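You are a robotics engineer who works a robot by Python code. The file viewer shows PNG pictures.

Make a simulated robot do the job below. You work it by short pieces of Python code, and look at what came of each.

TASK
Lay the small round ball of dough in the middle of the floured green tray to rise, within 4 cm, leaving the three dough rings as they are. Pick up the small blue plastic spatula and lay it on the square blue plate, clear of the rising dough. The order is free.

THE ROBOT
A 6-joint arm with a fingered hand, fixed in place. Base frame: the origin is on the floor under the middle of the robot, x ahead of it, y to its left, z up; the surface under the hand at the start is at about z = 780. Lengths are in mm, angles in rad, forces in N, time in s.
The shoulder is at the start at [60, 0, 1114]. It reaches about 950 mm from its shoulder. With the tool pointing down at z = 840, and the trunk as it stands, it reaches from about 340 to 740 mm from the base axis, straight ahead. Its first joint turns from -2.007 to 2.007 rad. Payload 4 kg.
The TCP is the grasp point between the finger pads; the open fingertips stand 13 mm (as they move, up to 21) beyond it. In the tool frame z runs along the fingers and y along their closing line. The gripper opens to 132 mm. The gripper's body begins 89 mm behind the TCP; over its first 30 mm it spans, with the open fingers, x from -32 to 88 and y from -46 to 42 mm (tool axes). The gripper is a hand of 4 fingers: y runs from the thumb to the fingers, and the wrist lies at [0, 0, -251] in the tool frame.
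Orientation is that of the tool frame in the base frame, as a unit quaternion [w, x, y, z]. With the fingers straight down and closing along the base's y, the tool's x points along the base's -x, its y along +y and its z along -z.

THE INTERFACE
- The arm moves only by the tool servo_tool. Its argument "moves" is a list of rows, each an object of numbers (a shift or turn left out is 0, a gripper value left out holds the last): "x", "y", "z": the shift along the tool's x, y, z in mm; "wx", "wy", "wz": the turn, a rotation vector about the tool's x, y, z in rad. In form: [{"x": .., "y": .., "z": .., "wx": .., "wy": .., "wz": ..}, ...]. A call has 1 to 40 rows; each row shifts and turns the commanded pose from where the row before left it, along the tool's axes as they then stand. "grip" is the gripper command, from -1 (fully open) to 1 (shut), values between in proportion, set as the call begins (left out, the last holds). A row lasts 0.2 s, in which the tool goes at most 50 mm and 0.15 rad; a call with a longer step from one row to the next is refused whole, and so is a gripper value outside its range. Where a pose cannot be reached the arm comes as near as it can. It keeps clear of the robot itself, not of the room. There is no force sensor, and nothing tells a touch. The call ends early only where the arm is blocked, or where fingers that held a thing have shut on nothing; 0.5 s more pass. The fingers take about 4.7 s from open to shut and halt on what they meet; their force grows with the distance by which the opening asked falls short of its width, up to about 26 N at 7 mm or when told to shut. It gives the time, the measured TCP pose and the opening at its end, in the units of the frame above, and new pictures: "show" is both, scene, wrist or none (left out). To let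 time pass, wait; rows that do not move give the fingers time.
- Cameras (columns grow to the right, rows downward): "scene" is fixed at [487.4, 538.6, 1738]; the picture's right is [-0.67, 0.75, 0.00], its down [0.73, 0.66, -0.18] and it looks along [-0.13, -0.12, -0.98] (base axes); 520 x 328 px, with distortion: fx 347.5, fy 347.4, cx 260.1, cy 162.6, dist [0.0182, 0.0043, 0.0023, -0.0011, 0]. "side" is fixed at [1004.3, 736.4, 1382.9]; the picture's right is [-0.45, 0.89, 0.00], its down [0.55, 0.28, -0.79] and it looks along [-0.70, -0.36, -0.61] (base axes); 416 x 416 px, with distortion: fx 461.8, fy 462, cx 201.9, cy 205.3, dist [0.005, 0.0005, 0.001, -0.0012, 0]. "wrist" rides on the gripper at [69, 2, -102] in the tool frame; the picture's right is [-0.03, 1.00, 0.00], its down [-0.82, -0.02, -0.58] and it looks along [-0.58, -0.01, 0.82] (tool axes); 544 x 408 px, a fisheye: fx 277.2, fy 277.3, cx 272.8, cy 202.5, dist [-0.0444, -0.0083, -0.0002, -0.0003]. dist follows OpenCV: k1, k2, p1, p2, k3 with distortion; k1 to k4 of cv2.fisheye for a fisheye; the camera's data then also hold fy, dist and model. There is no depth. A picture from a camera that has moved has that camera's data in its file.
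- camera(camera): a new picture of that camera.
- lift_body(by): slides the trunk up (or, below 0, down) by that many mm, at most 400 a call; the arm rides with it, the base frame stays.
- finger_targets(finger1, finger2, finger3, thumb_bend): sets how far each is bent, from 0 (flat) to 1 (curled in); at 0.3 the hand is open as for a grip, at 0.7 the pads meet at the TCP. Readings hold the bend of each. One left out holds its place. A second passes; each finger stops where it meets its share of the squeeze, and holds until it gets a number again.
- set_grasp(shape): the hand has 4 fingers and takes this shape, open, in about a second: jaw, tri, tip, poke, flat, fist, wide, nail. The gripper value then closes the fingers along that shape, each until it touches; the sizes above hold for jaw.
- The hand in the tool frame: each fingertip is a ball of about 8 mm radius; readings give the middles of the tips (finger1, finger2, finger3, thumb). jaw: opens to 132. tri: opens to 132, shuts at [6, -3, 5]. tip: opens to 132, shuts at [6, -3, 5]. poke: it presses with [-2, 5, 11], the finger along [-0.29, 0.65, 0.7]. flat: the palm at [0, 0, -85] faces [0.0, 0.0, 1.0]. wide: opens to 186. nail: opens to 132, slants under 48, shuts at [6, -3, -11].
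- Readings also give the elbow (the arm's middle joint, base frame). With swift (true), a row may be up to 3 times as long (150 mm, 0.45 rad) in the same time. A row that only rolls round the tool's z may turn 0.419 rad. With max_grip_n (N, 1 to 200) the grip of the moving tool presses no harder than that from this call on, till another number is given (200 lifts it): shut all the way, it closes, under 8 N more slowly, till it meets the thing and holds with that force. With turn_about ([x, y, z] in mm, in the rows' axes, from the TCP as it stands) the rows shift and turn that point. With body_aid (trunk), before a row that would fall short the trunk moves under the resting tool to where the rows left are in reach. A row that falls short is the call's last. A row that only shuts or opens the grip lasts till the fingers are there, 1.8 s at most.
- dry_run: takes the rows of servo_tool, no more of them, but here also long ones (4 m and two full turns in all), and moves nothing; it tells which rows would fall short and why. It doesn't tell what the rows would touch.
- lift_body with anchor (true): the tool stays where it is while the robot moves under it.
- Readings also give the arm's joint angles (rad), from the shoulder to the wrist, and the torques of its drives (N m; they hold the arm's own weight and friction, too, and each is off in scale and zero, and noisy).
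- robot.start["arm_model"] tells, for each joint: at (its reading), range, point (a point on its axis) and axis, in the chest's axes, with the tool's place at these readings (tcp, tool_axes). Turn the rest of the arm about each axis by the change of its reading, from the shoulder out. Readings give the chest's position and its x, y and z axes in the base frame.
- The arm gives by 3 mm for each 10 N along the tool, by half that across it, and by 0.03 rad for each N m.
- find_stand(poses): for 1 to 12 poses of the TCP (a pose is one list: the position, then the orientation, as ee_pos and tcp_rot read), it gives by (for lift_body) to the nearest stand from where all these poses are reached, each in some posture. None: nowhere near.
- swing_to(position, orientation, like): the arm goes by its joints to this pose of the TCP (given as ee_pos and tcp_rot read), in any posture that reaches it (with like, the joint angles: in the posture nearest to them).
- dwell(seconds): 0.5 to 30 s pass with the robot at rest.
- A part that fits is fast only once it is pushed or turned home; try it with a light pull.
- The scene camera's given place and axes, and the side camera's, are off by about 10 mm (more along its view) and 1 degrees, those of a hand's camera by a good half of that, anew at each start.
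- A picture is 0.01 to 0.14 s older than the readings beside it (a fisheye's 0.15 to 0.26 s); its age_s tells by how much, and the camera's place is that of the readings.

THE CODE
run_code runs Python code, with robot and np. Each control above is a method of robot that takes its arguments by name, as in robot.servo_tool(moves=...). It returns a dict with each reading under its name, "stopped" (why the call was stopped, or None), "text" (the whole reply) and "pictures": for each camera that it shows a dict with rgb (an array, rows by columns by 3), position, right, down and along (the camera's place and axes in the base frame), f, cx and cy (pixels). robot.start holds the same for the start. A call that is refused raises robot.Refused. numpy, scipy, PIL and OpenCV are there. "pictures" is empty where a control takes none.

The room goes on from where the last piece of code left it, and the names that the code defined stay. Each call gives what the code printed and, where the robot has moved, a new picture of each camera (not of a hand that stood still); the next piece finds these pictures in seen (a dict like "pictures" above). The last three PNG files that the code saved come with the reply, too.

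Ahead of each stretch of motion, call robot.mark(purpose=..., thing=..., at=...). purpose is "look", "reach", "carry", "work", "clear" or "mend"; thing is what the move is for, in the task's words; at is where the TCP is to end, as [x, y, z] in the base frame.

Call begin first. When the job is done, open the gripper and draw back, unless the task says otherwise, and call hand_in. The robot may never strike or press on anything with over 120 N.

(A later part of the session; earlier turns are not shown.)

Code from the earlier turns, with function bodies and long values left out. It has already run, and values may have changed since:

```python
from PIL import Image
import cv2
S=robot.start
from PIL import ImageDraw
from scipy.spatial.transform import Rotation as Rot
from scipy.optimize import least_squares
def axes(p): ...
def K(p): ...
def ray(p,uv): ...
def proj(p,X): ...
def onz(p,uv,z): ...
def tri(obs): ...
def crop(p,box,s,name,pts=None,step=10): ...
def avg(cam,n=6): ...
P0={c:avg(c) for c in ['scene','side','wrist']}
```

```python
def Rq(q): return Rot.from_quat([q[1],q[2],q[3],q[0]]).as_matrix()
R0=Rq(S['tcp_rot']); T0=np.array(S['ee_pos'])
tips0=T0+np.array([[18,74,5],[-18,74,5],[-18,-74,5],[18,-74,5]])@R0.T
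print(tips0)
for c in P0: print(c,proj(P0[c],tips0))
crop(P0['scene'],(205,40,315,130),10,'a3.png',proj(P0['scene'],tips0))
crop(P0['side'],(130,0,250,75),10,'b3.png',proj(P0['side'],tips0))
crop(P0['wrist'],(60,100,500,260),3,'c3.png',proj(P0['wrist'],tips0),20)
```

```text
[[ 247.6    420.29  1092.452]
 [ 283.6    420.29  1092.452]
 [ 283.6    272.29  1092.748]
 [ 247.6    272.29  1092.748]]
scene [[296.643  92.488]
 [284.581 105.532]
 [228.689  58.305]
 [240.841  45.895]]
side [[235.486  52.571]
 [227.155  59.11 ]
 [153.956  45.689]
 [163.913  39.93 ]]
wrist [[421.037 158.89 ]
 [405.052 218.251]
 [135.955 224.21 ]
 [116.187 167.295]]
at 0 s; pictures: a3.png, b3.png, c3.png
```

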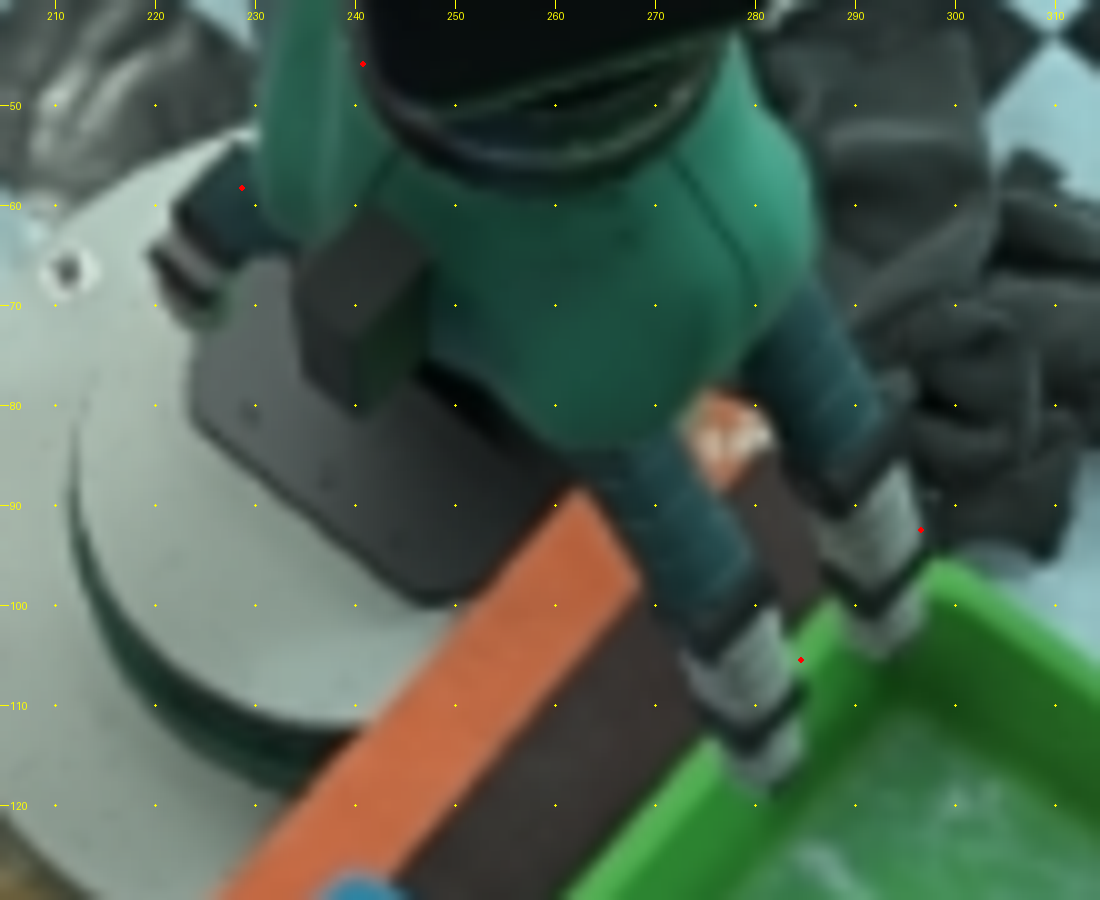

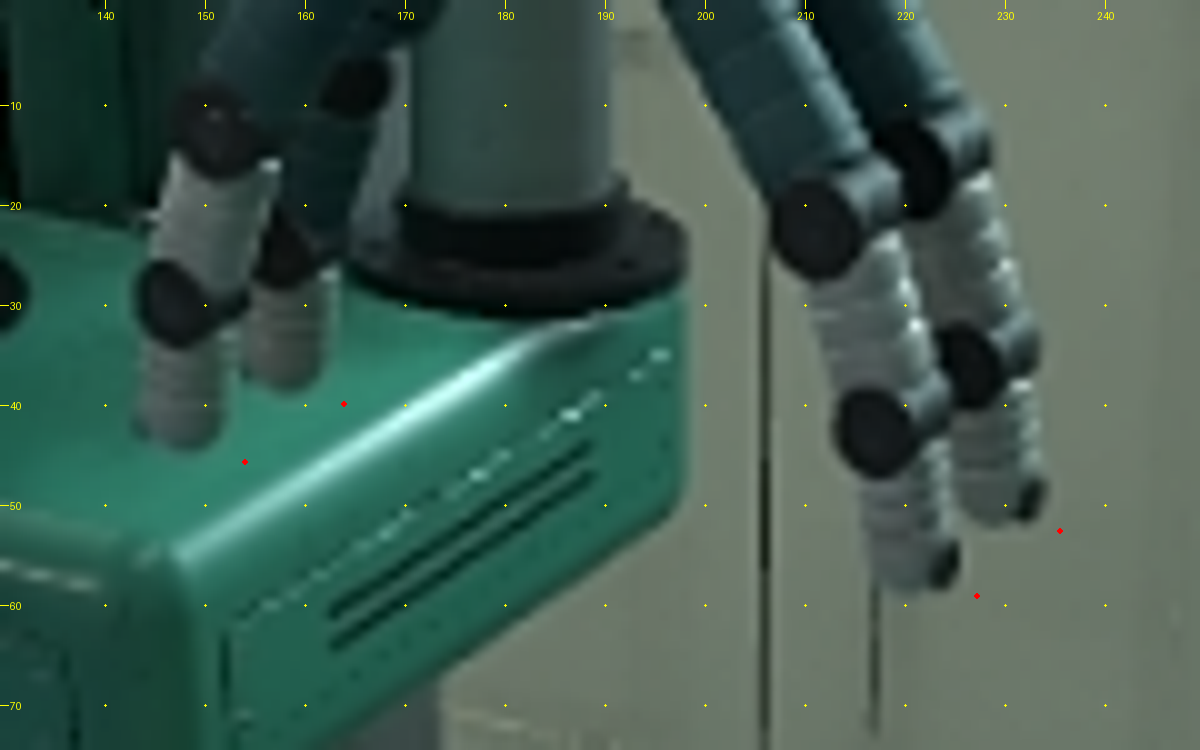

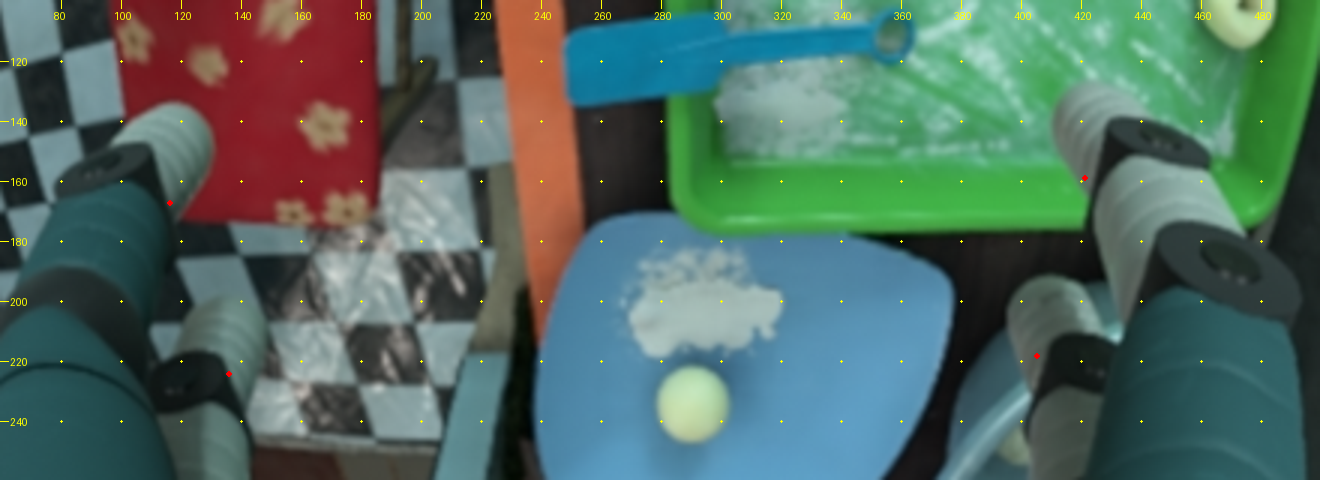

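```python
LM={
'ring':{'scene':(281.5,174.6),'side':(235.1,211.0),'w0':(357.1,111.6)},
'ball':{'scene':(194.5,214.5),'side':(125.9,266.0),'w0':(290.4,234.2)},
'tipmid':{'scene':(235.2,130.0),'side':(162.6,166.2),'w0':(247.8,122.3)},
'shA':{'scene':(260.3,144.0),'side':(198.0,180.3),'w0':(299.3,103.0)},
'shB':{'scene':(250.3,154.0),'side':(187.5,189.3),'w0':(297.8,129.5)},
'fl1':{'scene':(219.7,214.5),'side':(162.8,265.2),'w0':(315.6,210.7)},
'fl2':{'scene':(213,216.4),'side':(153.6,269.2),'w0':(310,216.8)},
'fl3':{'scene':(201.8,184.6),'side':(129.2,238),'w0':(267.1,200.1)},
'spot':{'scene':(227.5,152.8),'side':(156.3,206.9),'w0':(258.4,139.2)},
't1':{'scene':(345.3,199),'side':(327.5,221.2),'w0':(448,86.2)},
't2':{'scene':(358.8,179.5),'side':(334.3,202.2),'w0':(449.5,50.5)},
't3':{'scene':(292.9,171.3),'side':(248,208.6),'w0':(367.5,94.5)},
't4':{'scene':(301,139.7),'side':(245.5,182),'w0':(345.5,40.5)},
'd1':{'scene':(359.9,216.2),'side':(355.3,229.8),'w0':(472,100.5)},
'd2':{'scene':(372.9,200.1),'side':(361.8,213),'w0':(475.7,71.6)},
'd3':{'scene':(386.5,185.2),'side':(369.7,198),'w0':(479,44)},
'corner':{'scene':(138.3,228.4),'side':(36.5,306),'w0':(248,270.5)},
}
TIPS={'scene':{0:(292.5,101),1:(280.7,114.3),2:(224,67.5)},
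'side':{0:(229,47.6),1:(220.3,54.2),2:(147.6,40.2),3:(157.8,34.5)},
'w0':{0:(425,141.5),1:(409,205.5),2:(135,212),3:(116,148)}}
tipT=np.array([[18,74,5],[-18,74,5],[-18,-74,5],[18,-74,5]],float)
VIEWS={'scene':P0['scene'],'side':P0['side'],'w0':P0['wrist']}
KNOWN=[(v,tips0[i],uv,1.0 if v!='w0' else 2.0) for v in TIPS for i,uv in TIPS[v].items()]
def adj(p,x):
    q=dict(p);A=axes(p); q['position']=np.array(p['position'])+A.T@x[:3]
    B=(A.T@Rot.from_rotvec(x[3:]).as_matrix()).T
    q['right'],q['down'],q['along']=B; return q
def cidx(v): return 0 if v.startswith('scene') else 1 if v.startswith('side') else 2
def bundle(verbose=True):
    global CX,PT
    names=list(LM)
    X0=np.array([tri([(VIEWS[v],uv) for v,uv in LM[n].items()])[0] for n in names])
    def res(x):
        C={v:adj(p,x[6*cidx(v):6*cidx(v)+6]) for v,p in VIEWS.items()}
        X=x[18:].reshape(-1,3);r=[]
        for n,Xi in zip(names,X):
            for v,uv in LM[n].items(): r+=list((proj(C[v],Xi)[0]-uv)/0.6)
        for v,Xk,uv,s in KNOWN: r+=list((proj(C[v],Xk)[0]-uv)/s)
        for i,(sp,sa) in enumerate([(8,.014),(8,.014),(5,.008)]):
            r+=list(x[6*i:6*i+3]/(sp*np.array([1,1,1.5])))+list(x[6*i+3:6*i+6]/sa)
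        return np.array(r)
    s=least_squares(res,np.r_[np.zeros(18),X0.ravel()],x_scale='jac',loss='soft_l1',f_scale=2)
    CX=s.x[:18].reshape(3,6);PT=dict(zip(names,s.x[18:].reshape(-1,3)))
    sd=np.sqrt(np.diag(np.linalg.inv(s.jac.T@s.jac)))[18:].reshape(-1,3)
    if verbose:
        print(CX,s.cost)
        for n,d in zip(names,sd): print(n,PT[n].round(1),d.round(1),{v:(proj(V(v),PT[n])[0]-uv).round(1).tolist() for v,uv in LM[n].items()})
        print([(v,(proj(V(v),Xk)[0]-uv).round(1).tolist()) for v,Xk,uv,s_ in KNOWN])
def V(v): return adj(VIEWS[v],CX[cidx(v)])
bundle()
```

```text
[[ 2.625 -1.924 -0.454  0.022  0.005  0.015]
 [ 5.299 -1.863 -3.747 -0.013  0.007  0.001]
 [-1.994  8.129  3.489  0.003  0.005 -0.002]] 9.438749386506643
ring [321.6 479.9 790.6] [2.1 1.9 3. ] {'scene': [0.2, -0.3], 'side': [-0.1, 0.1], 'w0': [0.1, 0.1]}
ball [559.  375.5 803.1] [2.9 2.3 3.2] {'scene': [-0.1, 0.2], 'side': [0.0, -0.1], 'w0': [-0.1, -0.1]}
tipmid [320.8 313.3 849.3] [1.7 1.5 2.6] {'scene': [0.3, 0.0], 'side': [0.4, 0.1], 'w0': [-0.3, 0.2]}
shA [301.4 384.5 824.1] [1.8 1.6 2.8] {'scene': [0.1, 0.0], 'side': [-0.3, -0.0], 'w0': [0.1, -0.1]}
shB [341.  382.2 826.2] [1.9 1.6 2.7] {'scene': [-0.2, 0.0], 'side': [0.4, -0.0], 'w0': [-0.2, 0.1]}
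fl1 [515.8 423.5 787.2] [2.7 2.3 3.2] {'scene': [-0.3, 0.0], 'side': [0.1, -0.0], 'w0': [0.0, -0.1]}
fl2 [531.  413.5 786.4] [2.8 2.3 3.3] {'scene': [-0.1, 0.0], 'side': [0.1, 0.0], 'w0': [-0.1, 0.0]}
fl3 [486.8 333.1 791.5] [2.5 2.2 3.2] {'scene': [0.2, -0.0], 'side': [0.0, 0.1], 'w0': [-0.1, 0.1]}
spot [372.9 323.1 781.7] [2.2 1.9 3.2] {'scene': [-0.1, -0.3], 'side': [-0.2, 0.0], 'w0': [0.3, -0.0]}
t1 [257.7 655.4 782.3] [2.5 2.8 3.4] {'scene': [-0.0, -0.2], 'side': [0.1, 0.1], 'w0': [0.0, 0.1]}
t2 [189.9 651.7 781.9] [2.5 2.8 3.5] {'scene': [0.4, 0.0], 'side': [-0.4, 0.1], 'w0': [0.1, 0.0]}
t3 [293.3 497.5 783.2] [2.1 2.  3.1] {'scene': [-0.1, -0.0], 'side': [0.0, 0.0], 'w0': [0.0, -0.0]}
t4 [207.9 457.1 783.4] [2.1 1.8 3.3] {'scene': [0.2, 0.1], 'side': [0.1, -0.1], 'w0': [-0.2, 0.1]}
d1 [272.  711.9 793.7] [2.6 3.1 3.4] {'scene': [-0.3, 0.0], 'side': [0.3, -0.1], 'w0': [-0.1, -0.0]}
d2 [214.  712.5 793.1] [2.6 3.1 3.5] {'scene': [-0.1, -0.0], 'side': [0.1, -0.0], 'w0': [-0.0, -0.0]}
d3 [156.7 716.8 793.1] [2.7 3.2 3.6] {'scene': [0.2, 0.1], 'side': [-0.2, 0.1], 'w0': [0.1, -0.0]}
corner [685.4 283.  784. ] [3.6 3.  3.9] {'scene': [-0.1, 0.0], 'side': [-0.2, -0.1], 'w0': [0.4, -0.3]}
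[('scene', [-0.1, 0.1]), ('scene', [-0.1, -0.1]), ('scene', [0.3, 0.7]), ('side', [-0.1, -0.2]), ('side', [0.1, -0.2]), ('side', [-0.2, 0.1]), ('side', [-0.4, -0.0]), ('w0', [0.4, 0.9]), ('w0', [0.8, -1.2]), ('w0', [-0.6, -1.9]), ('w0', [-0.3, 1.9])]
at 0 s; pictures: none, as the robot has not moved
```

```python
def ortho(p,z,xr,yr,s,name,step=50,pts=None):
    xs=np.arange(xr[0],xr[1],1/s);ys=np.arange(yr[0],yr[1],1/s)
    Y,X=np.meshgrid(ys,xs)
    Z=z(X,Y) if callable(z) else np.full(X.shape,z)
    uv=proj(p,np.c_[X.ravel(),Y.ravel(),Z.ravel()]).reshape(*X.shape,2).astype(np.float32)
    im=Image.fromarray(cv2.remap(p['rgb'],uv[...,0],uv[...,1],cv2.INTER_CUBIC));d=ImageDraw.Draw(im)
    for x in range((xr[0]//step+1)*step,xr[1],step):
        d.text((2,(x-xr[0])*s-5),'x%d'%x,fill='yellow')
        for y in range((yr[0]//step+1)*step,yr[1],step):
            a,b=(y-yr[0])*s,(x-xr[0])*s; d.ellipse([a-1.5,b-1.5,a+1.5,b+1.5],fill='yellow'); d.text((a-10,2),'y%d'%y,fill='yellow')
    if pts is not None:
        for q in pts:
            a,b=(q[1]-yr[0])*s,(q[0]-xr[0])*s; d.ellipse([a-3,b-3,a+3,b+3],fill='red')
    if name: im.save(name)
    return im
def side_by(ims,name):
    W=sum(i.width for i in ims);o=Image.new('RGB',(W,max(i.height for i in ims)));x=0
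    for i in ims:o.paste(i,(x,0));x+=i.width
    o.save(name)
side_by([ortho(V(v),830,(50,800),(240,900),1,None) for v in ['scene','side','w0']],'a.png')
side_by([ortho(V(v),805,(390,700),(250,560),2,None) for v in ['scene','side','w0']],'b.png')
zsp=lambda X,Y:790.6+(479.9-Y)*(849.3-790.6)/(479.9-313.3)
side_by([ortho(V(v),zsp,(270,400),(300,510),3,None,20) for v in ['scene','side','w0']],'c.png')
for v,r in [('scene',9.2),('side',13.75),('w0',12.6)]:
    print(v,2*r/V(v)['f']*np.linalg.norm(PT['ball']-V(v)['position']))
```

```text
scene 50.45542285502735
side 48.8327750366309
w0 48.54667450726617
at 0 s; pictures: a.png, b.png, c.png
```

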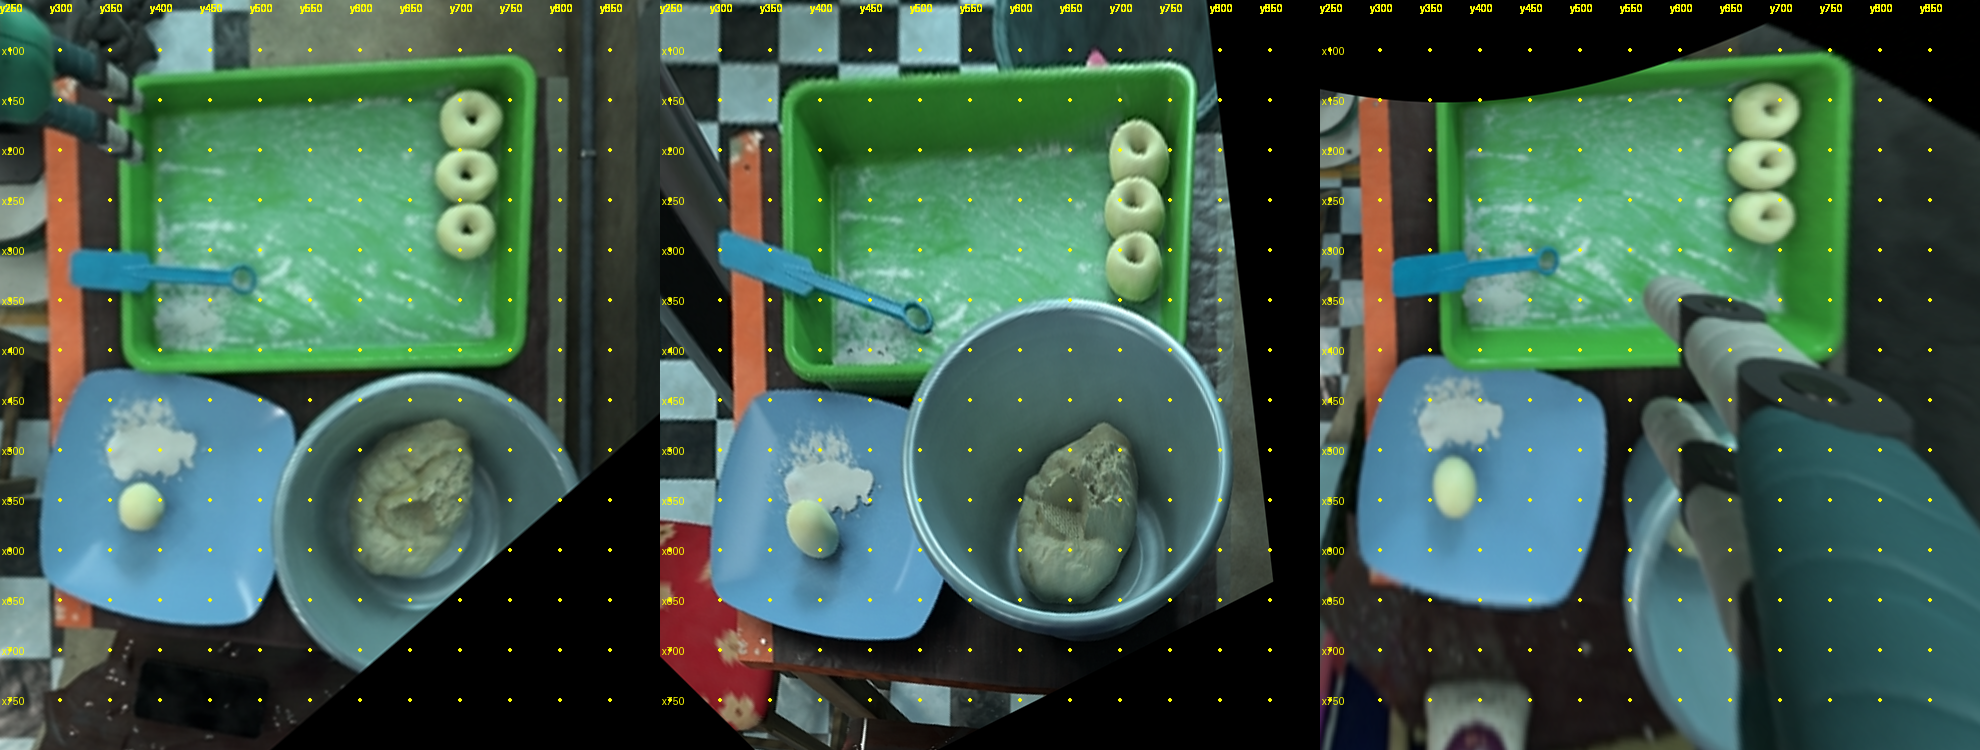

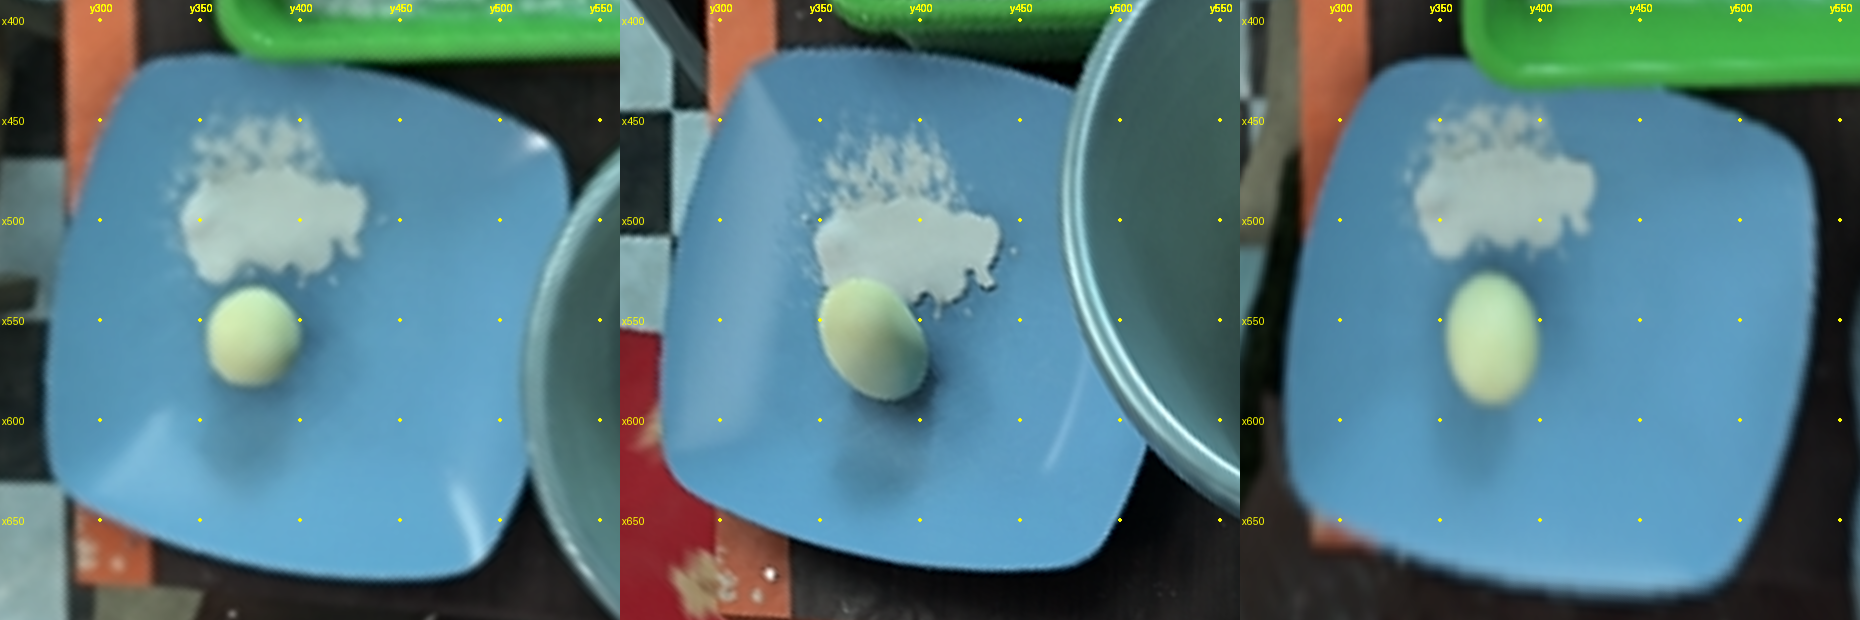

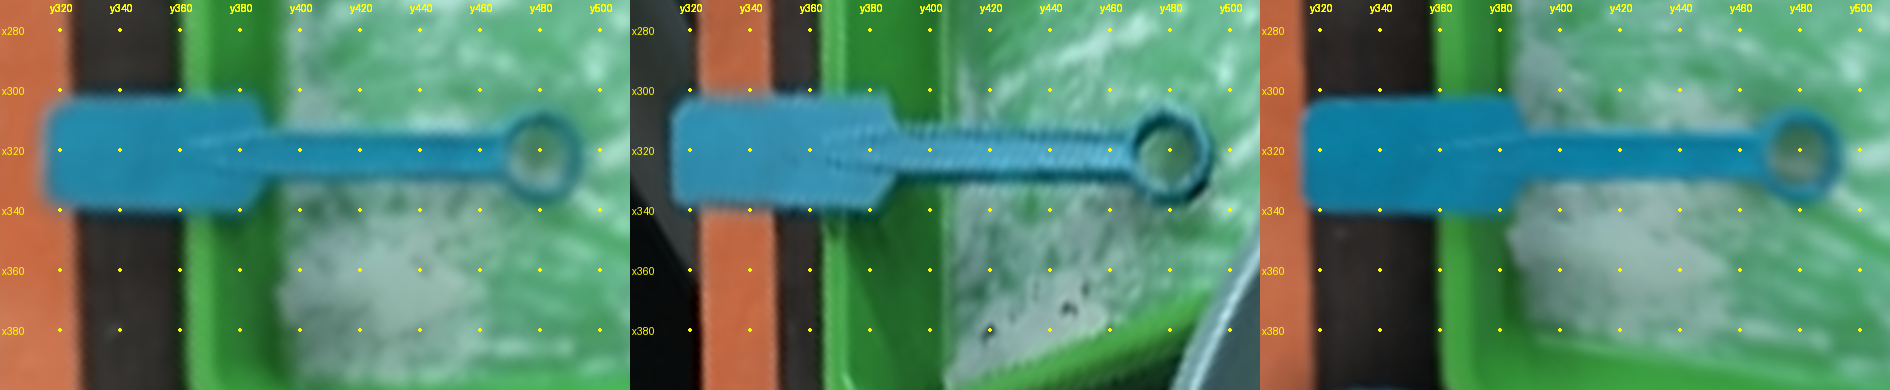

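```python
from scipy.spatial.transform import Slerp
RD=np.diag([-1.,1,-1])
def Ryaw(deg): return Rot.from_euler('z',deg,degrees=True).as_matrix()@RD
def quat(R): q=Rot.from_matrix(R).as_quat(); return [q[3],q[0],q[1],q[2]]
last=S
def cur(): return np.array(last['ee_pos'],float),Rq(last['tcp_rot'])
def torows(poses,start=None):
    p,R=start or cur();rows=[]
    for q,Q in poses:
        d=R.T@(np.array(q)-p);w=Rot.from_matrix(R.T@Q).as_rotvec()
        rows.append(dict(zip(['x','y','z','wx','wy','wz'],map(float,np.r_[d,w]))));p,R=np.array(q,float),Q
    return rows
def bez(ctrl,R1,vmax=35,rspan=(0,1),start=None,nmin=3):
    p,R=start or cur();C=np.array([p]+[np.array(c,float) for c in ctrl]);n=len(C)-1
    from math import comb
    t=np.linspace(0,1,400)[:,None];B=sum(comb(n,i)*t**i*(1-t)**(n-i)*C[i] for i in range(n+1))
    s=np.r_[0,np.cumsum(np.linalg.norm(np.diff(B,axis=0),axis=1))];L=s[-1]
    ang=Rot.from_matrix(R.T@R1).magnitude()
    N=max(nmin,int(np.ceil(1.5*L/vmax)),int(np.ceil(1.5*ang/(rspan[1]-rspan[0])/0.13)))
    sl=Slerp([0,1],Rot.from_matrix([R,R1]));out=[]
    for k in range(1,N+1):
        u=k/N;e=3*u*u-2*u**3
        out.append((np.array([np.interp(e*L,s,B[:,j]) for j in range(3)]),sl(np.clip((e-rspan[0])/(rspan[1]-rspan[0]),0,1)).as_matrix()))
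    return out
def show(r):
    print({k:r[k] for k in ['stopped','time_s','ee_pos','tcp_rot','grip_width','fingertips','joint angles','joint torques']})
def go(poses,**kw):
    global last
    last=robot.servo_tool(moves=torows(poses),**kw);show(last);return last
Rsp=Rot.from_euler('x',-19.4,degrees=True).as_matrix()@Ryaw(90)
print(Rsp)
plan=[([559,375.5,900],Ryaw(30)),([559,375.5,814],Ryaw(30)),([520,390,910],Ryaw(30)),([267,566,900],Ryaw(75)),([267,566,812],Ryaw(75)),([280,540,890],Ryaw(80)),([321,440,885],Rsp),([321,416,815],Rsp),([321,430,890],Rsp),([550,415,880],Ryaw(90)),([550,415,800],Ryaw(90))]
print(robot.dry_run(moves=torows(plan))['text'])
```

```text
[[-0.    -1.     0.   ]
 [-0.943  0.    -0.332]
 [ 0.332 -0.    -0.943]]
every row is in reach
fingertips at the last pose, as now bent (base frame): [[476.0, 399.0, 796.0], [476.0, 435.0, 796.0], [624.0, 435.0, 796.0], [624.0, 399.0, 796.0]]
at 0 s; pictures: scene, wrist, side
```

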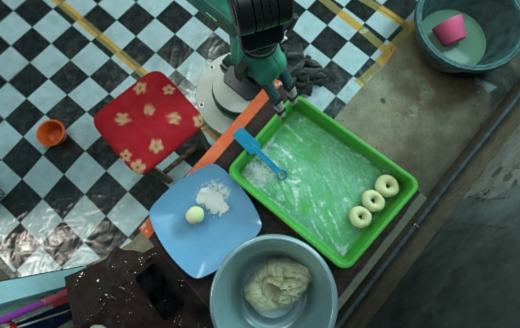

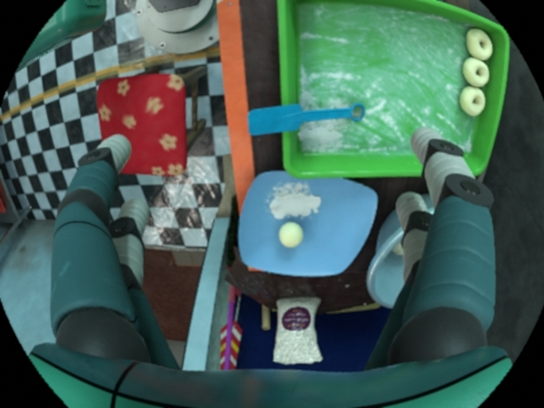

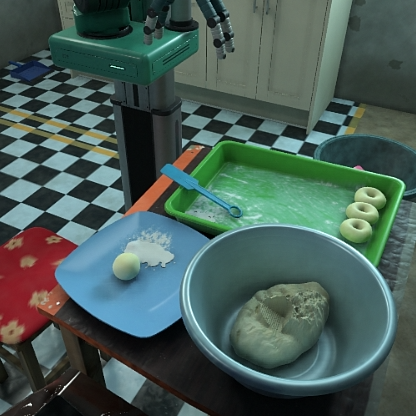

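```python
G=lambda w:1-2*w/132
robot.mark(purpose='reach',thing='small round ball of dough',at=[559,375.5,814])
go(bez([[559,375.5,1020],[559,375.5,875]],Ryaw(30),vmax=40),grip=G(62))
```

```text
{'stopped': None, 'time_s': 3.5, 'ee_pos': [557.0, 376.8, 876.0], 'tcp_rot': [-0.003, -0.259, 0.966, -0.001], 'grip_width': 62.0, 'fingertips': [[17.4, 39.4, 4.5], [-17.8, 39.0, 4.9], [-18.3, -38.9, 5.5], [18.4, -38.7, 4.1]], 'joint angles': [-0.648, 1.063, 0.0, 1.124, 0.003, 0.958, -1.449], 'joint torques': [-0.32, -21.8, -0.09, -4.55, -0.02, 0.0, -0.09]}
at 3 s; pictures: scene, wrist, side
```

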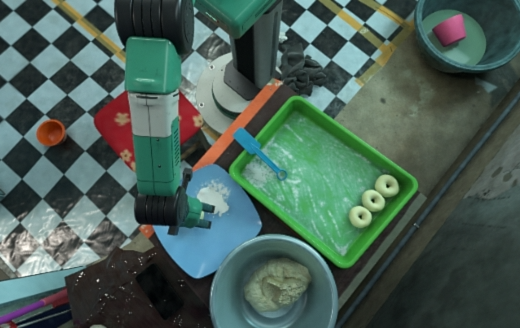

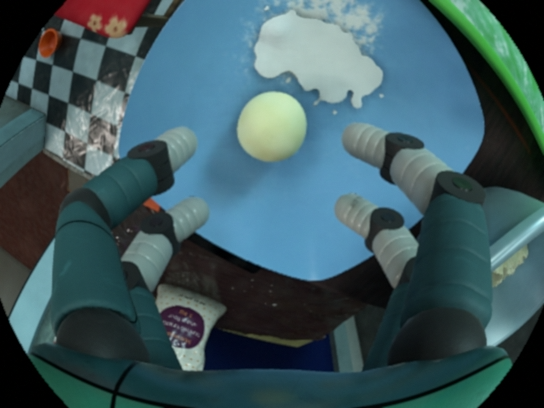

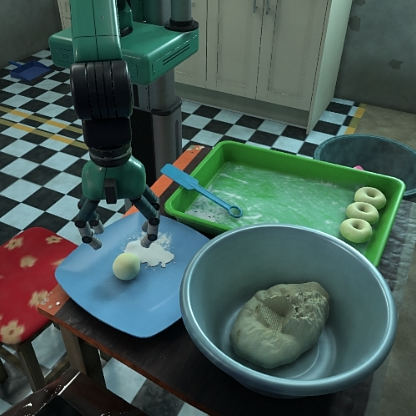

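```python
VIEWS['w1']=avg('wrist');VIEWS['side1']=avg('side')
p,R=cur()
def tipsW(w=None):
    p,R=cur();h=(last['grip_width'] if w is None else w)/2+8
    return p+np.array([[18,h,5],[-18,h,5],[-18,-h,5],[18,-h,5]])@R.T
t1=tipsW()
pts=np.array([PT[n] for n in ['ball','fl1','fl2','fl3']]+list(t1))
print(proj(V('w1'),pts),proj(V('side1'),pts))
crop(V('w1'),(150,0,400,240),5,'a.png',proj(V('w1'),pts))
crop(V('side1'),(70,200,180,290),10,'b.png',proj(V('side1'),pts))
```

```text
[[271.439 125.273]
 [358.051 102.505]
 [335.869 111.611]
 [267.718   4.434]
 [365.705 135.248]
 [355.373 203.324]
 [197.651 206.367]
 [184.928 138.622]] [[125.949 265.913]
 [162.925 265.165]
 [153.747 269.212]
 [129.215 238.053]
 [147.378 228.287]
 [146.703 243.103]
 [ 98.072 245.041]
 [100.514 230.072]]
at 3 s; pictures: a.png, b.png
```

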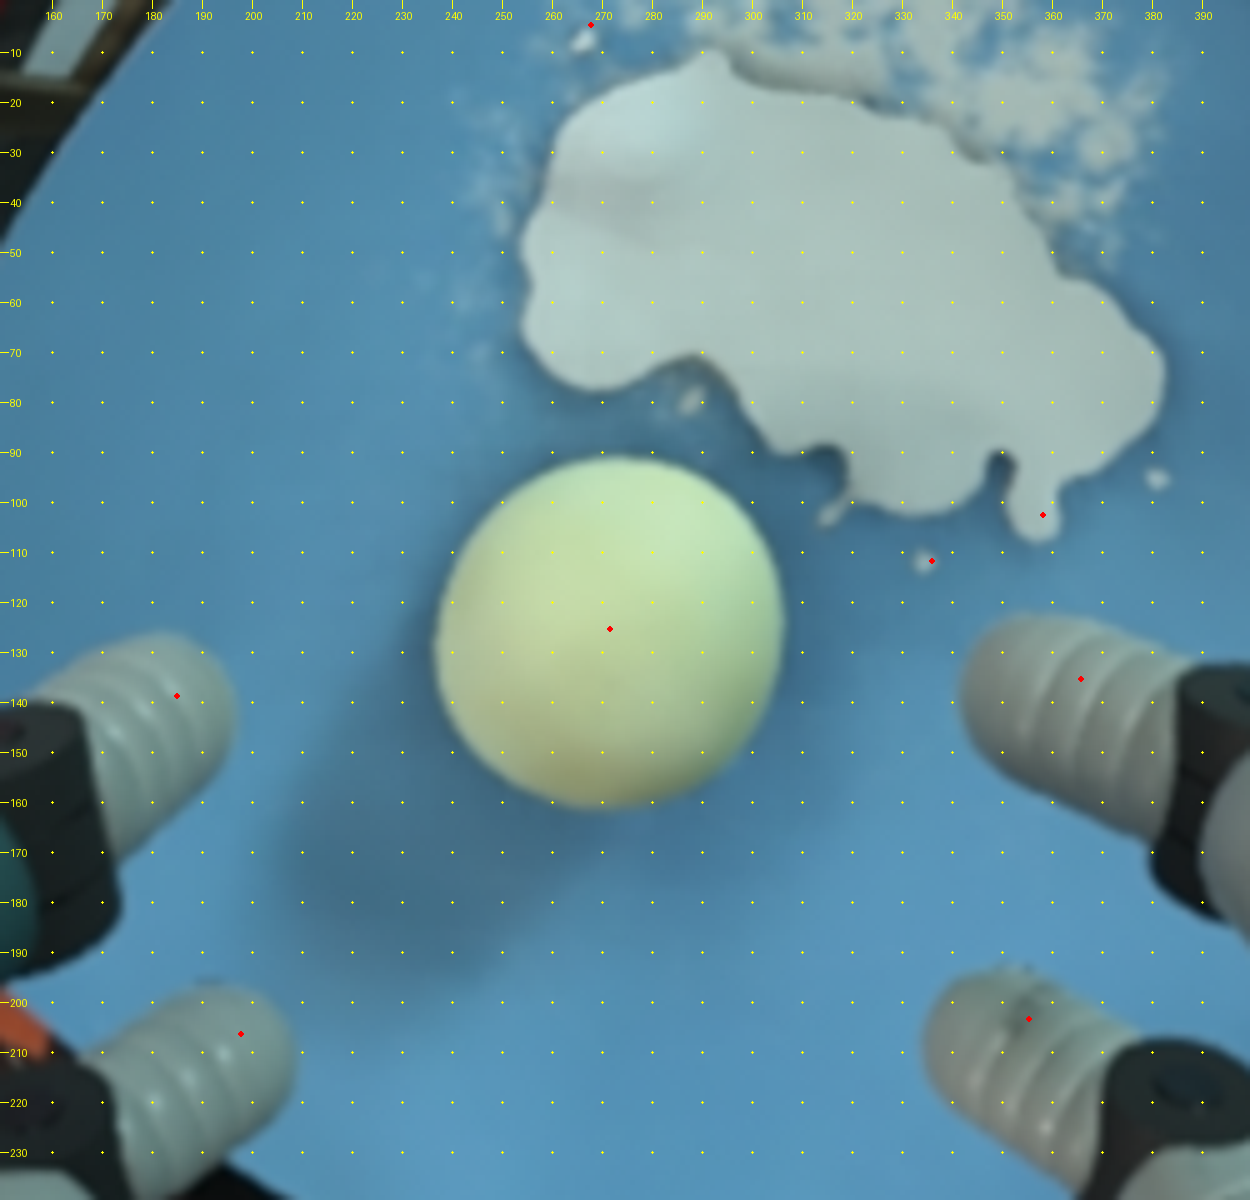

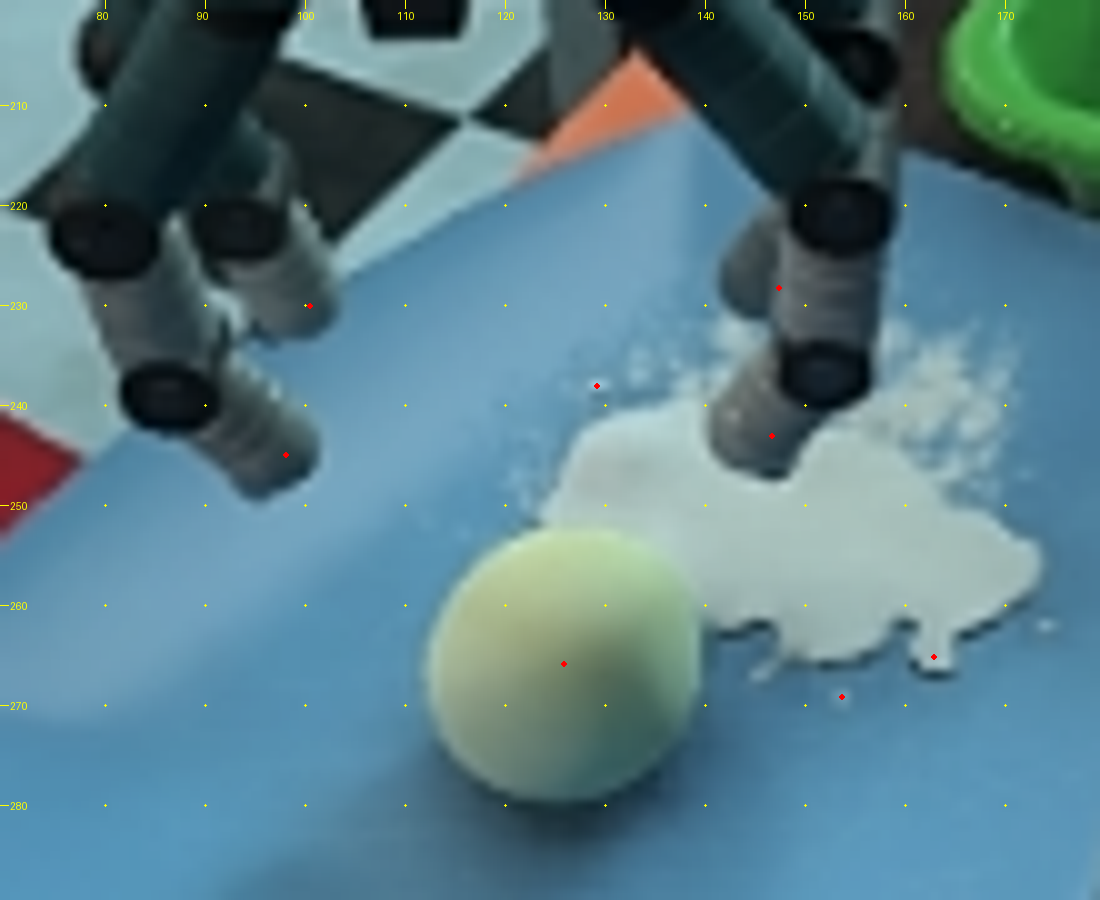

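```python
LM['ball']['w1']=(271.5,126.3);LM['fl1']['w1']=(356.5,103);LM['fl2']['w1']=(334.3,111.8);LM['fl3']['w1']=(266,7.5)
LM['fl4']={'scene':(227.6,213.8),'side':(174.1,262.0),'w1':(381,95.2)}
for i,uv in enumerate([(359,139),(349.5,208.5),(193,212),(180,143)]): KNOWN.append(('w1',t1[i],uv,1.5))
for i,uv in enumerate([(146,227),(145,242.3),(96.6,244.2),(99,228.7)]): KNOWN.append(('side1',t1[i],uv,.7))
bundle()
```

```text
[[-0.529 -1.303 -0.786  0.023  0.01   0.014]
 [ 7.861 -0.659 -5.436 -0.013  0.007 -0.003]
 [ 0.681  7.184  2.528  0.006  0.002 -0.003]] 26.038831469474523
ring [319.5 481.5 788.6] [1.1 1.2 1.8] {'scene': [0.3, -0.3], 'side': [-0.0, 0.1], 'w0': [-0.0, 0.2]}
ball [557.8 377.1 800.1] [0.6 0.5 1.4] {'scene': [0.0, 0.4], 'side': [0.1, -0.2], 'w0': [0.2, -0.1], 'w1': [-0.2, -0.1]}
tipmid [319.  314.3 846.8] [1.  1.1 1.7] {'scene': [0.4, 0.1], 'side': [0.6, 0.2], 'w0': [-0.5, 0.3]}
shA [299.4 385.8 821.9] [1.  1.1 1.8] {'scene': [0.3, 0.1], 'side': [-0.1, -0.0], 'w0': [-0.1, 0.0]}
shB [339.2 383.5 823.9] [1.  1.  1.7] {'scene': [-0.0, 0.1], 'side': [0.5, 0.0], 'w0': [-0.3, 0.1]}
fl1 [514.3 424.7 784.1] [0.6 0.7 1.4] {'scene': [-0.2, 0.0], 'side': [-0.0, -0.0], 'w0': [0.0, -0.2], 'w1': [0.0, 0.0]}
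fl2 [529.5 414.6 783. ] [0.6 0.6 1.4] {'scene': [-0.0, -0.0], 'side': [-0.1, 0.0], 'w0': [-0.2, -0.1], 'w1': [0.1, 0.1]}
fl3 [485.9 333.8 788.1] [0.8 0.7 1.7] {'scene': [-0.0, 0.1], 'side': [-0.3, 0.3], 'w0': [-0.1, 0.2], 'w1': [0.2, -0.2]}
spot [371.  324.1 778.7] [1.1 1.2 1.9] {'scene': [-0.1, -0.3], 'side': [-0.2, 0.0], 'w0': [0.2, -0.0]}
t1 [255.3 657.4 780.9] [1.5 1.5 2.1] {'scene': [-0.0, -0.2], 'side': [-0.0, 0.1], 'w0': [0.1, 0.1]}
t2 [187.5 653.5 780.8] [1.6 1.7 2.2] {'scene': [0.4, 0.0], 'side': [-0.4, 0.1], 'w0': [0.1, 0.0]}
t3 [291.1 499.1 781.2] [1.2 1.3 1.9] {'scene': [0.0, -0.0], 'side': [0.1, -0.0], 'w0': [-0.1, 0.1]}
t4 [205.4 458.7 781.6] [1.3 1.4 2.3] {'scene': [0.3, 0.1], 'side': [0.3, -0.1], 'w0': [-0.4, 0.2]}
d1 [269.7 714.  792.4] [1.5 1.6 2.1] {'scene': [-0.3, -0.0], 'side': [0.1, 0.0], 'w0': [0.1, -0.1]}
d2 [211.6 714.6 792. ] [1.6 1.7 2.2] {'scene': [-0.2, -0.0], 'side': [0.0, 0.0], 'w0': [0.1, -0.1]}
d3 [154.3 718.7 792.3] [1.8 1.8 2.3] {'scene': [0.1, 0.1], 'side': [-0.2, 0.1], 'w0': [0.2, -0.1]}
corner [684.7 283.7 779.9] [1.2 1.3 2. ] {'scene': [-0.2, 0.1], 'side': [-0.3, -0.2], 'w0': [0.6, -0.5]}
fl4 [497.8 438.4 782.5] [0.7 0.8 1.5] {'scene': [-0.3, -0.6], 'side': [-0.2, 0.4], 'w1': [0.2, 0.0]}
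[('scene', [-0.4, 0.2]), ('scene', [-0.3, -0.1]), ('scene', [0.1, 0.7]), ('side', [-0.7, -0.4]), ('side', [-0.5, -0.5]), ('side', [-0.6, -0.4]), ('side', [-0.7, -0.5]), ('w0', [-4.0, 3.7]), ('w0', [-3.2, 1.5]), ('w0', [-2.8, 0.7]), ('w0', [-2.7, 5.4]), ('w1', [1.4, -0.5]), ('w1', [1.2, -2.2]), ('w1', [1.1, -2.8]), ('w1', [0.8, -0.5]), ('side1', [0.2, 0.3]), ('side1', [0.4, -0.2]), ('side1', [0.3, -0.4]), ('side1', [0.4, 0.2])]
at 3 s; pictures: none, as the robot has not moved
```

```python
robot.mark(purpose='reach',thing='small round ball of dough',at=[558,377,804])
go(bez([[558,377,804]],Ryaw(30),vmax=22))
```

```text
{'stopped': None, 'time_s': 4.8, 'ee_pos': [561.6, 377.7, 803.7], 'tcp_rot': [0.001, -0.259, 0.966, 0.002], 'grip_width': 62.0, 'fingertips': [[17.4, 39.4, 4.5], [-17.8, 39.0, 4.9], [-18.3, -38.9, 5.5], [18.4, -38.7, 4.1]], 'joint angles': [-0.644, 1.19, 0.0, 1.098, 0.003, 0.85, -1.452], 'joint torques': [0.25, -22.27, 0.16, -4.4, -0.06, -0.07, -0.08]}
at 5 s; pictures: scene, wrist, side
```

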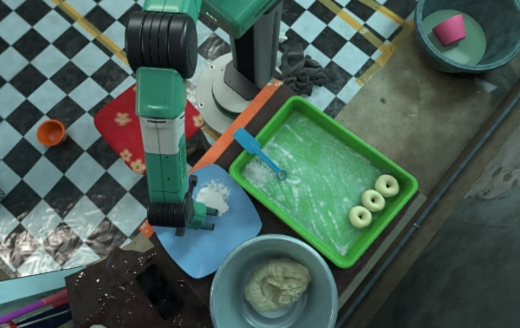

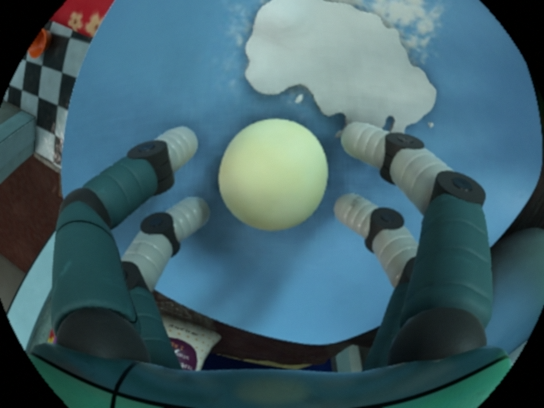

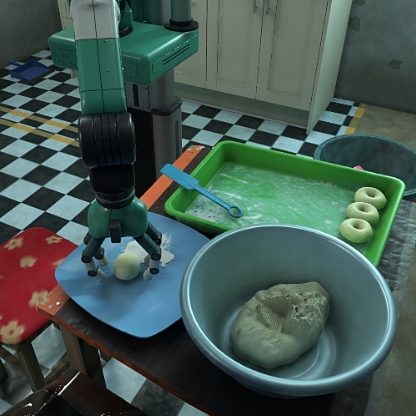

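```python
last=robot.servo_tool(moves=[{}],grip=1,max_grip_n=4);show(last);print(last['text'])
```

```text
{'stopped': None, 'time_s': 8.5, 'ee_pos': [560.8, 378.0, 804.1], 'tcp_rot': [0.001, -0.259, 0.966, 0.002], 'grip_width': 11.2, 'fingertips': [[17.9, 16.5, 4.7], [-18.6, 11.2, 5.0], [-17.2, -10.4, 5.3], [19.2, -12.7, 5.0]], 'joint angles': [-0.644, 1.189, 0.0, 1.1, 0.003, 0.848, -1.452], 'joint torques': [-0.16, -21.17, -0.14, -4.41, -0.03, 0.16, -0.06]}
time_s: 8.5
ee_pos: [560.8, 378.0, 804.1]
tcp_rot: [0.001, -0.259, 0.966, 0.002]
grip_width: 11.2
shape: jaw
bend: [0.65, 0.68, 0.69, 0.66]
fingertips: [[17.9, 16.5, 4.7], [-18.6, 11.2, 5.0], [-17.2, -10.4, 5.3], [19.2, -12.7, 5.0]]
joint angles: [-0.644, 1.189, 0.0, 1.1, 0.003, 0.848, -1.452]
joint torques: [-0.16, -21.17, -0.14, -4.41, -0.03, 0.16, -0.06]
elbow: [359.9, 224.2, 1224.0]
joints allow a turn about the tool's z of: [4.363, -1.571]
trunk travel left (down, up): [-821.0, 169.0]
chest position: [1.1, -0.3, 1113.3]
chest axes: [[1.0, 0.0, 0.0], [0.0, 1.0, 0.0], [0.0, 0.0, 1.0]]
at 8 s; pictures: scene, wrist, side
```

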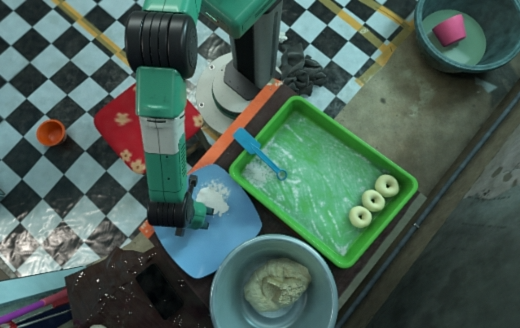

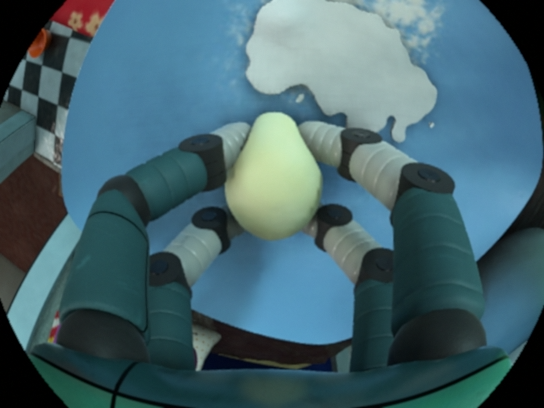

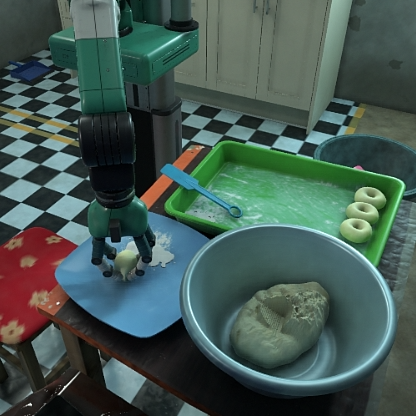

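```python
crop(seen['side'],(80,220,170,300),11,'a.png')
crop(seen['wrist'],(170,80,380,280),5,'b.png')
```

```text
at 8 s; pictures: a.png, b.png
```

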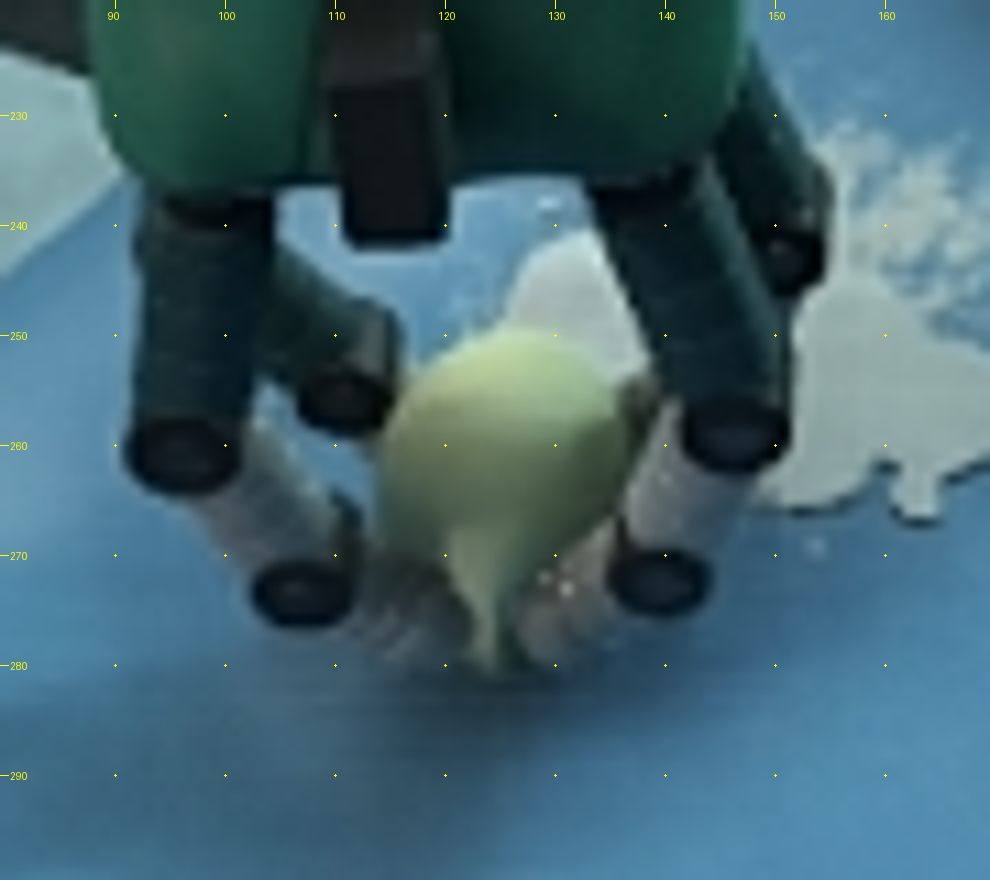

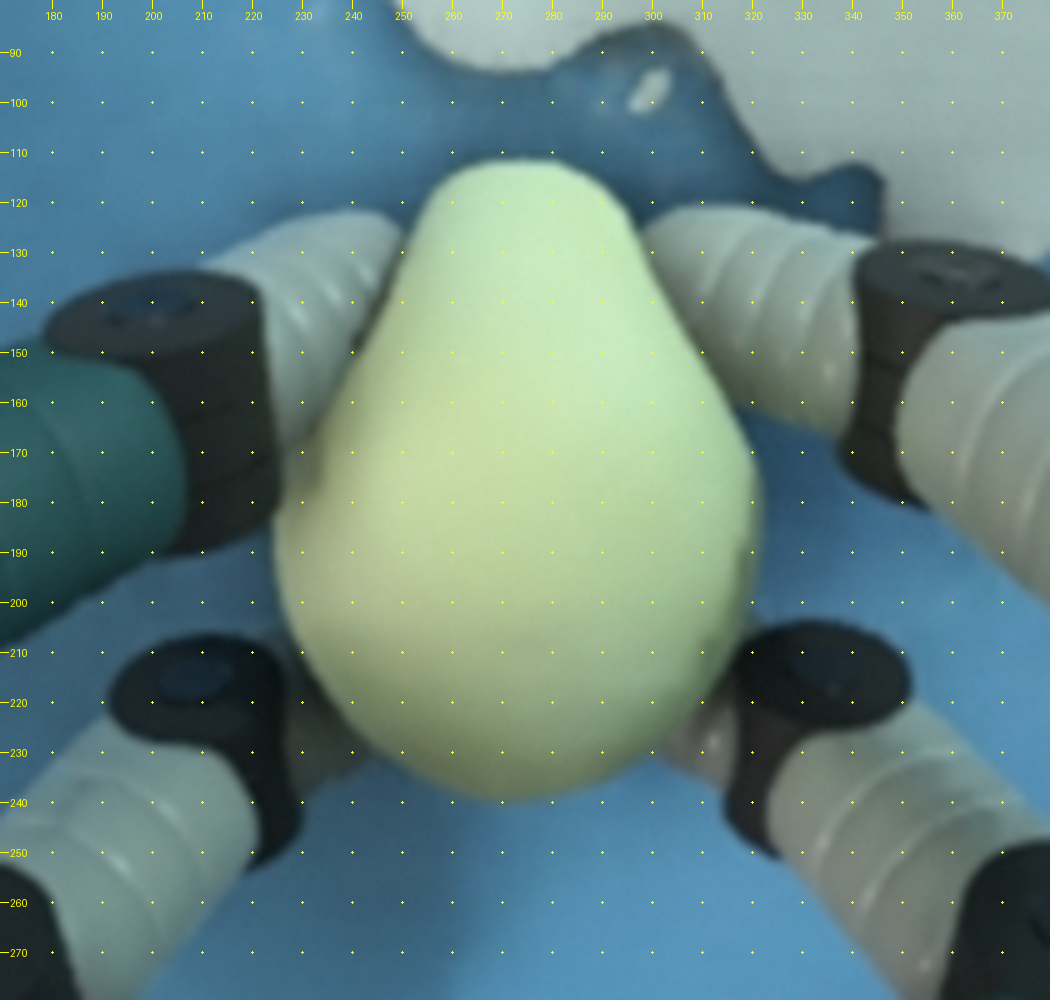

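```python
robot.mark(purpose='mend',thing='small round ball of dough',at=[560,378,804])
last=robot.servo_tool(moves=[{}],grip=G(24));show(last)
```

```text
{'stopped': None, 'time_s': 9.4, 'ee_pos': [560.7, 378.0, 803.9], 'tcp_rot': [0.001, -0.259, 0.966, 0.002], 'grip_width': 26.3, 'fingertips': [[18.0, 19.7, 5.1], [-18.5, 19.2, 5.5], [-18.0, -20.5, 4.4], [19.2, -20.2, 4.7]], 'joint angles': [-0.644, 1.189, 0.0, 1.1, 0.003, 0.85, -1.452], 'joint torques': [-0.22, -21.51, 0.01, -4.78, -0.07, 0.03, -0.04]}
at 9 s; pictures: scene, wrist, side
```

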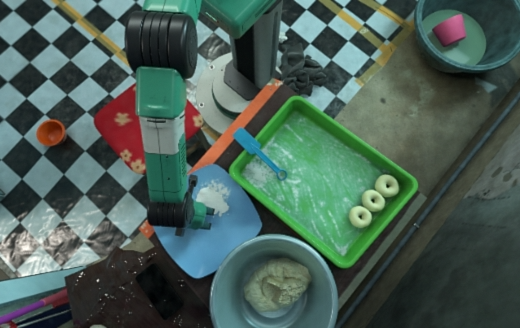

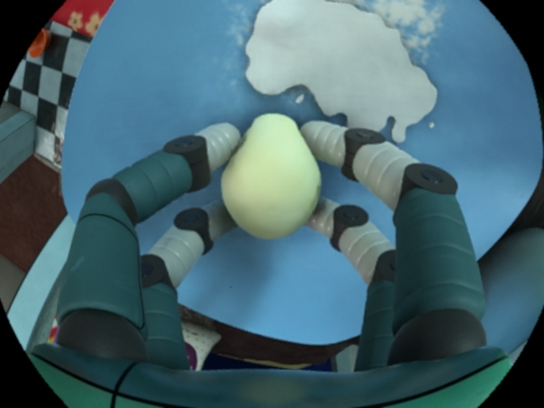

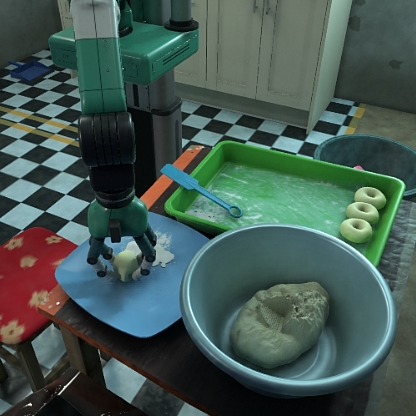

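```python
a=avg('side',4);b=avg('wrist',3)
crop(a,(80,220,170,300),11,'a.png')
crop(b,(170,80,380,280),5,'b.png')
```

```text
at 9 s; pictures: a.png, b.png
```

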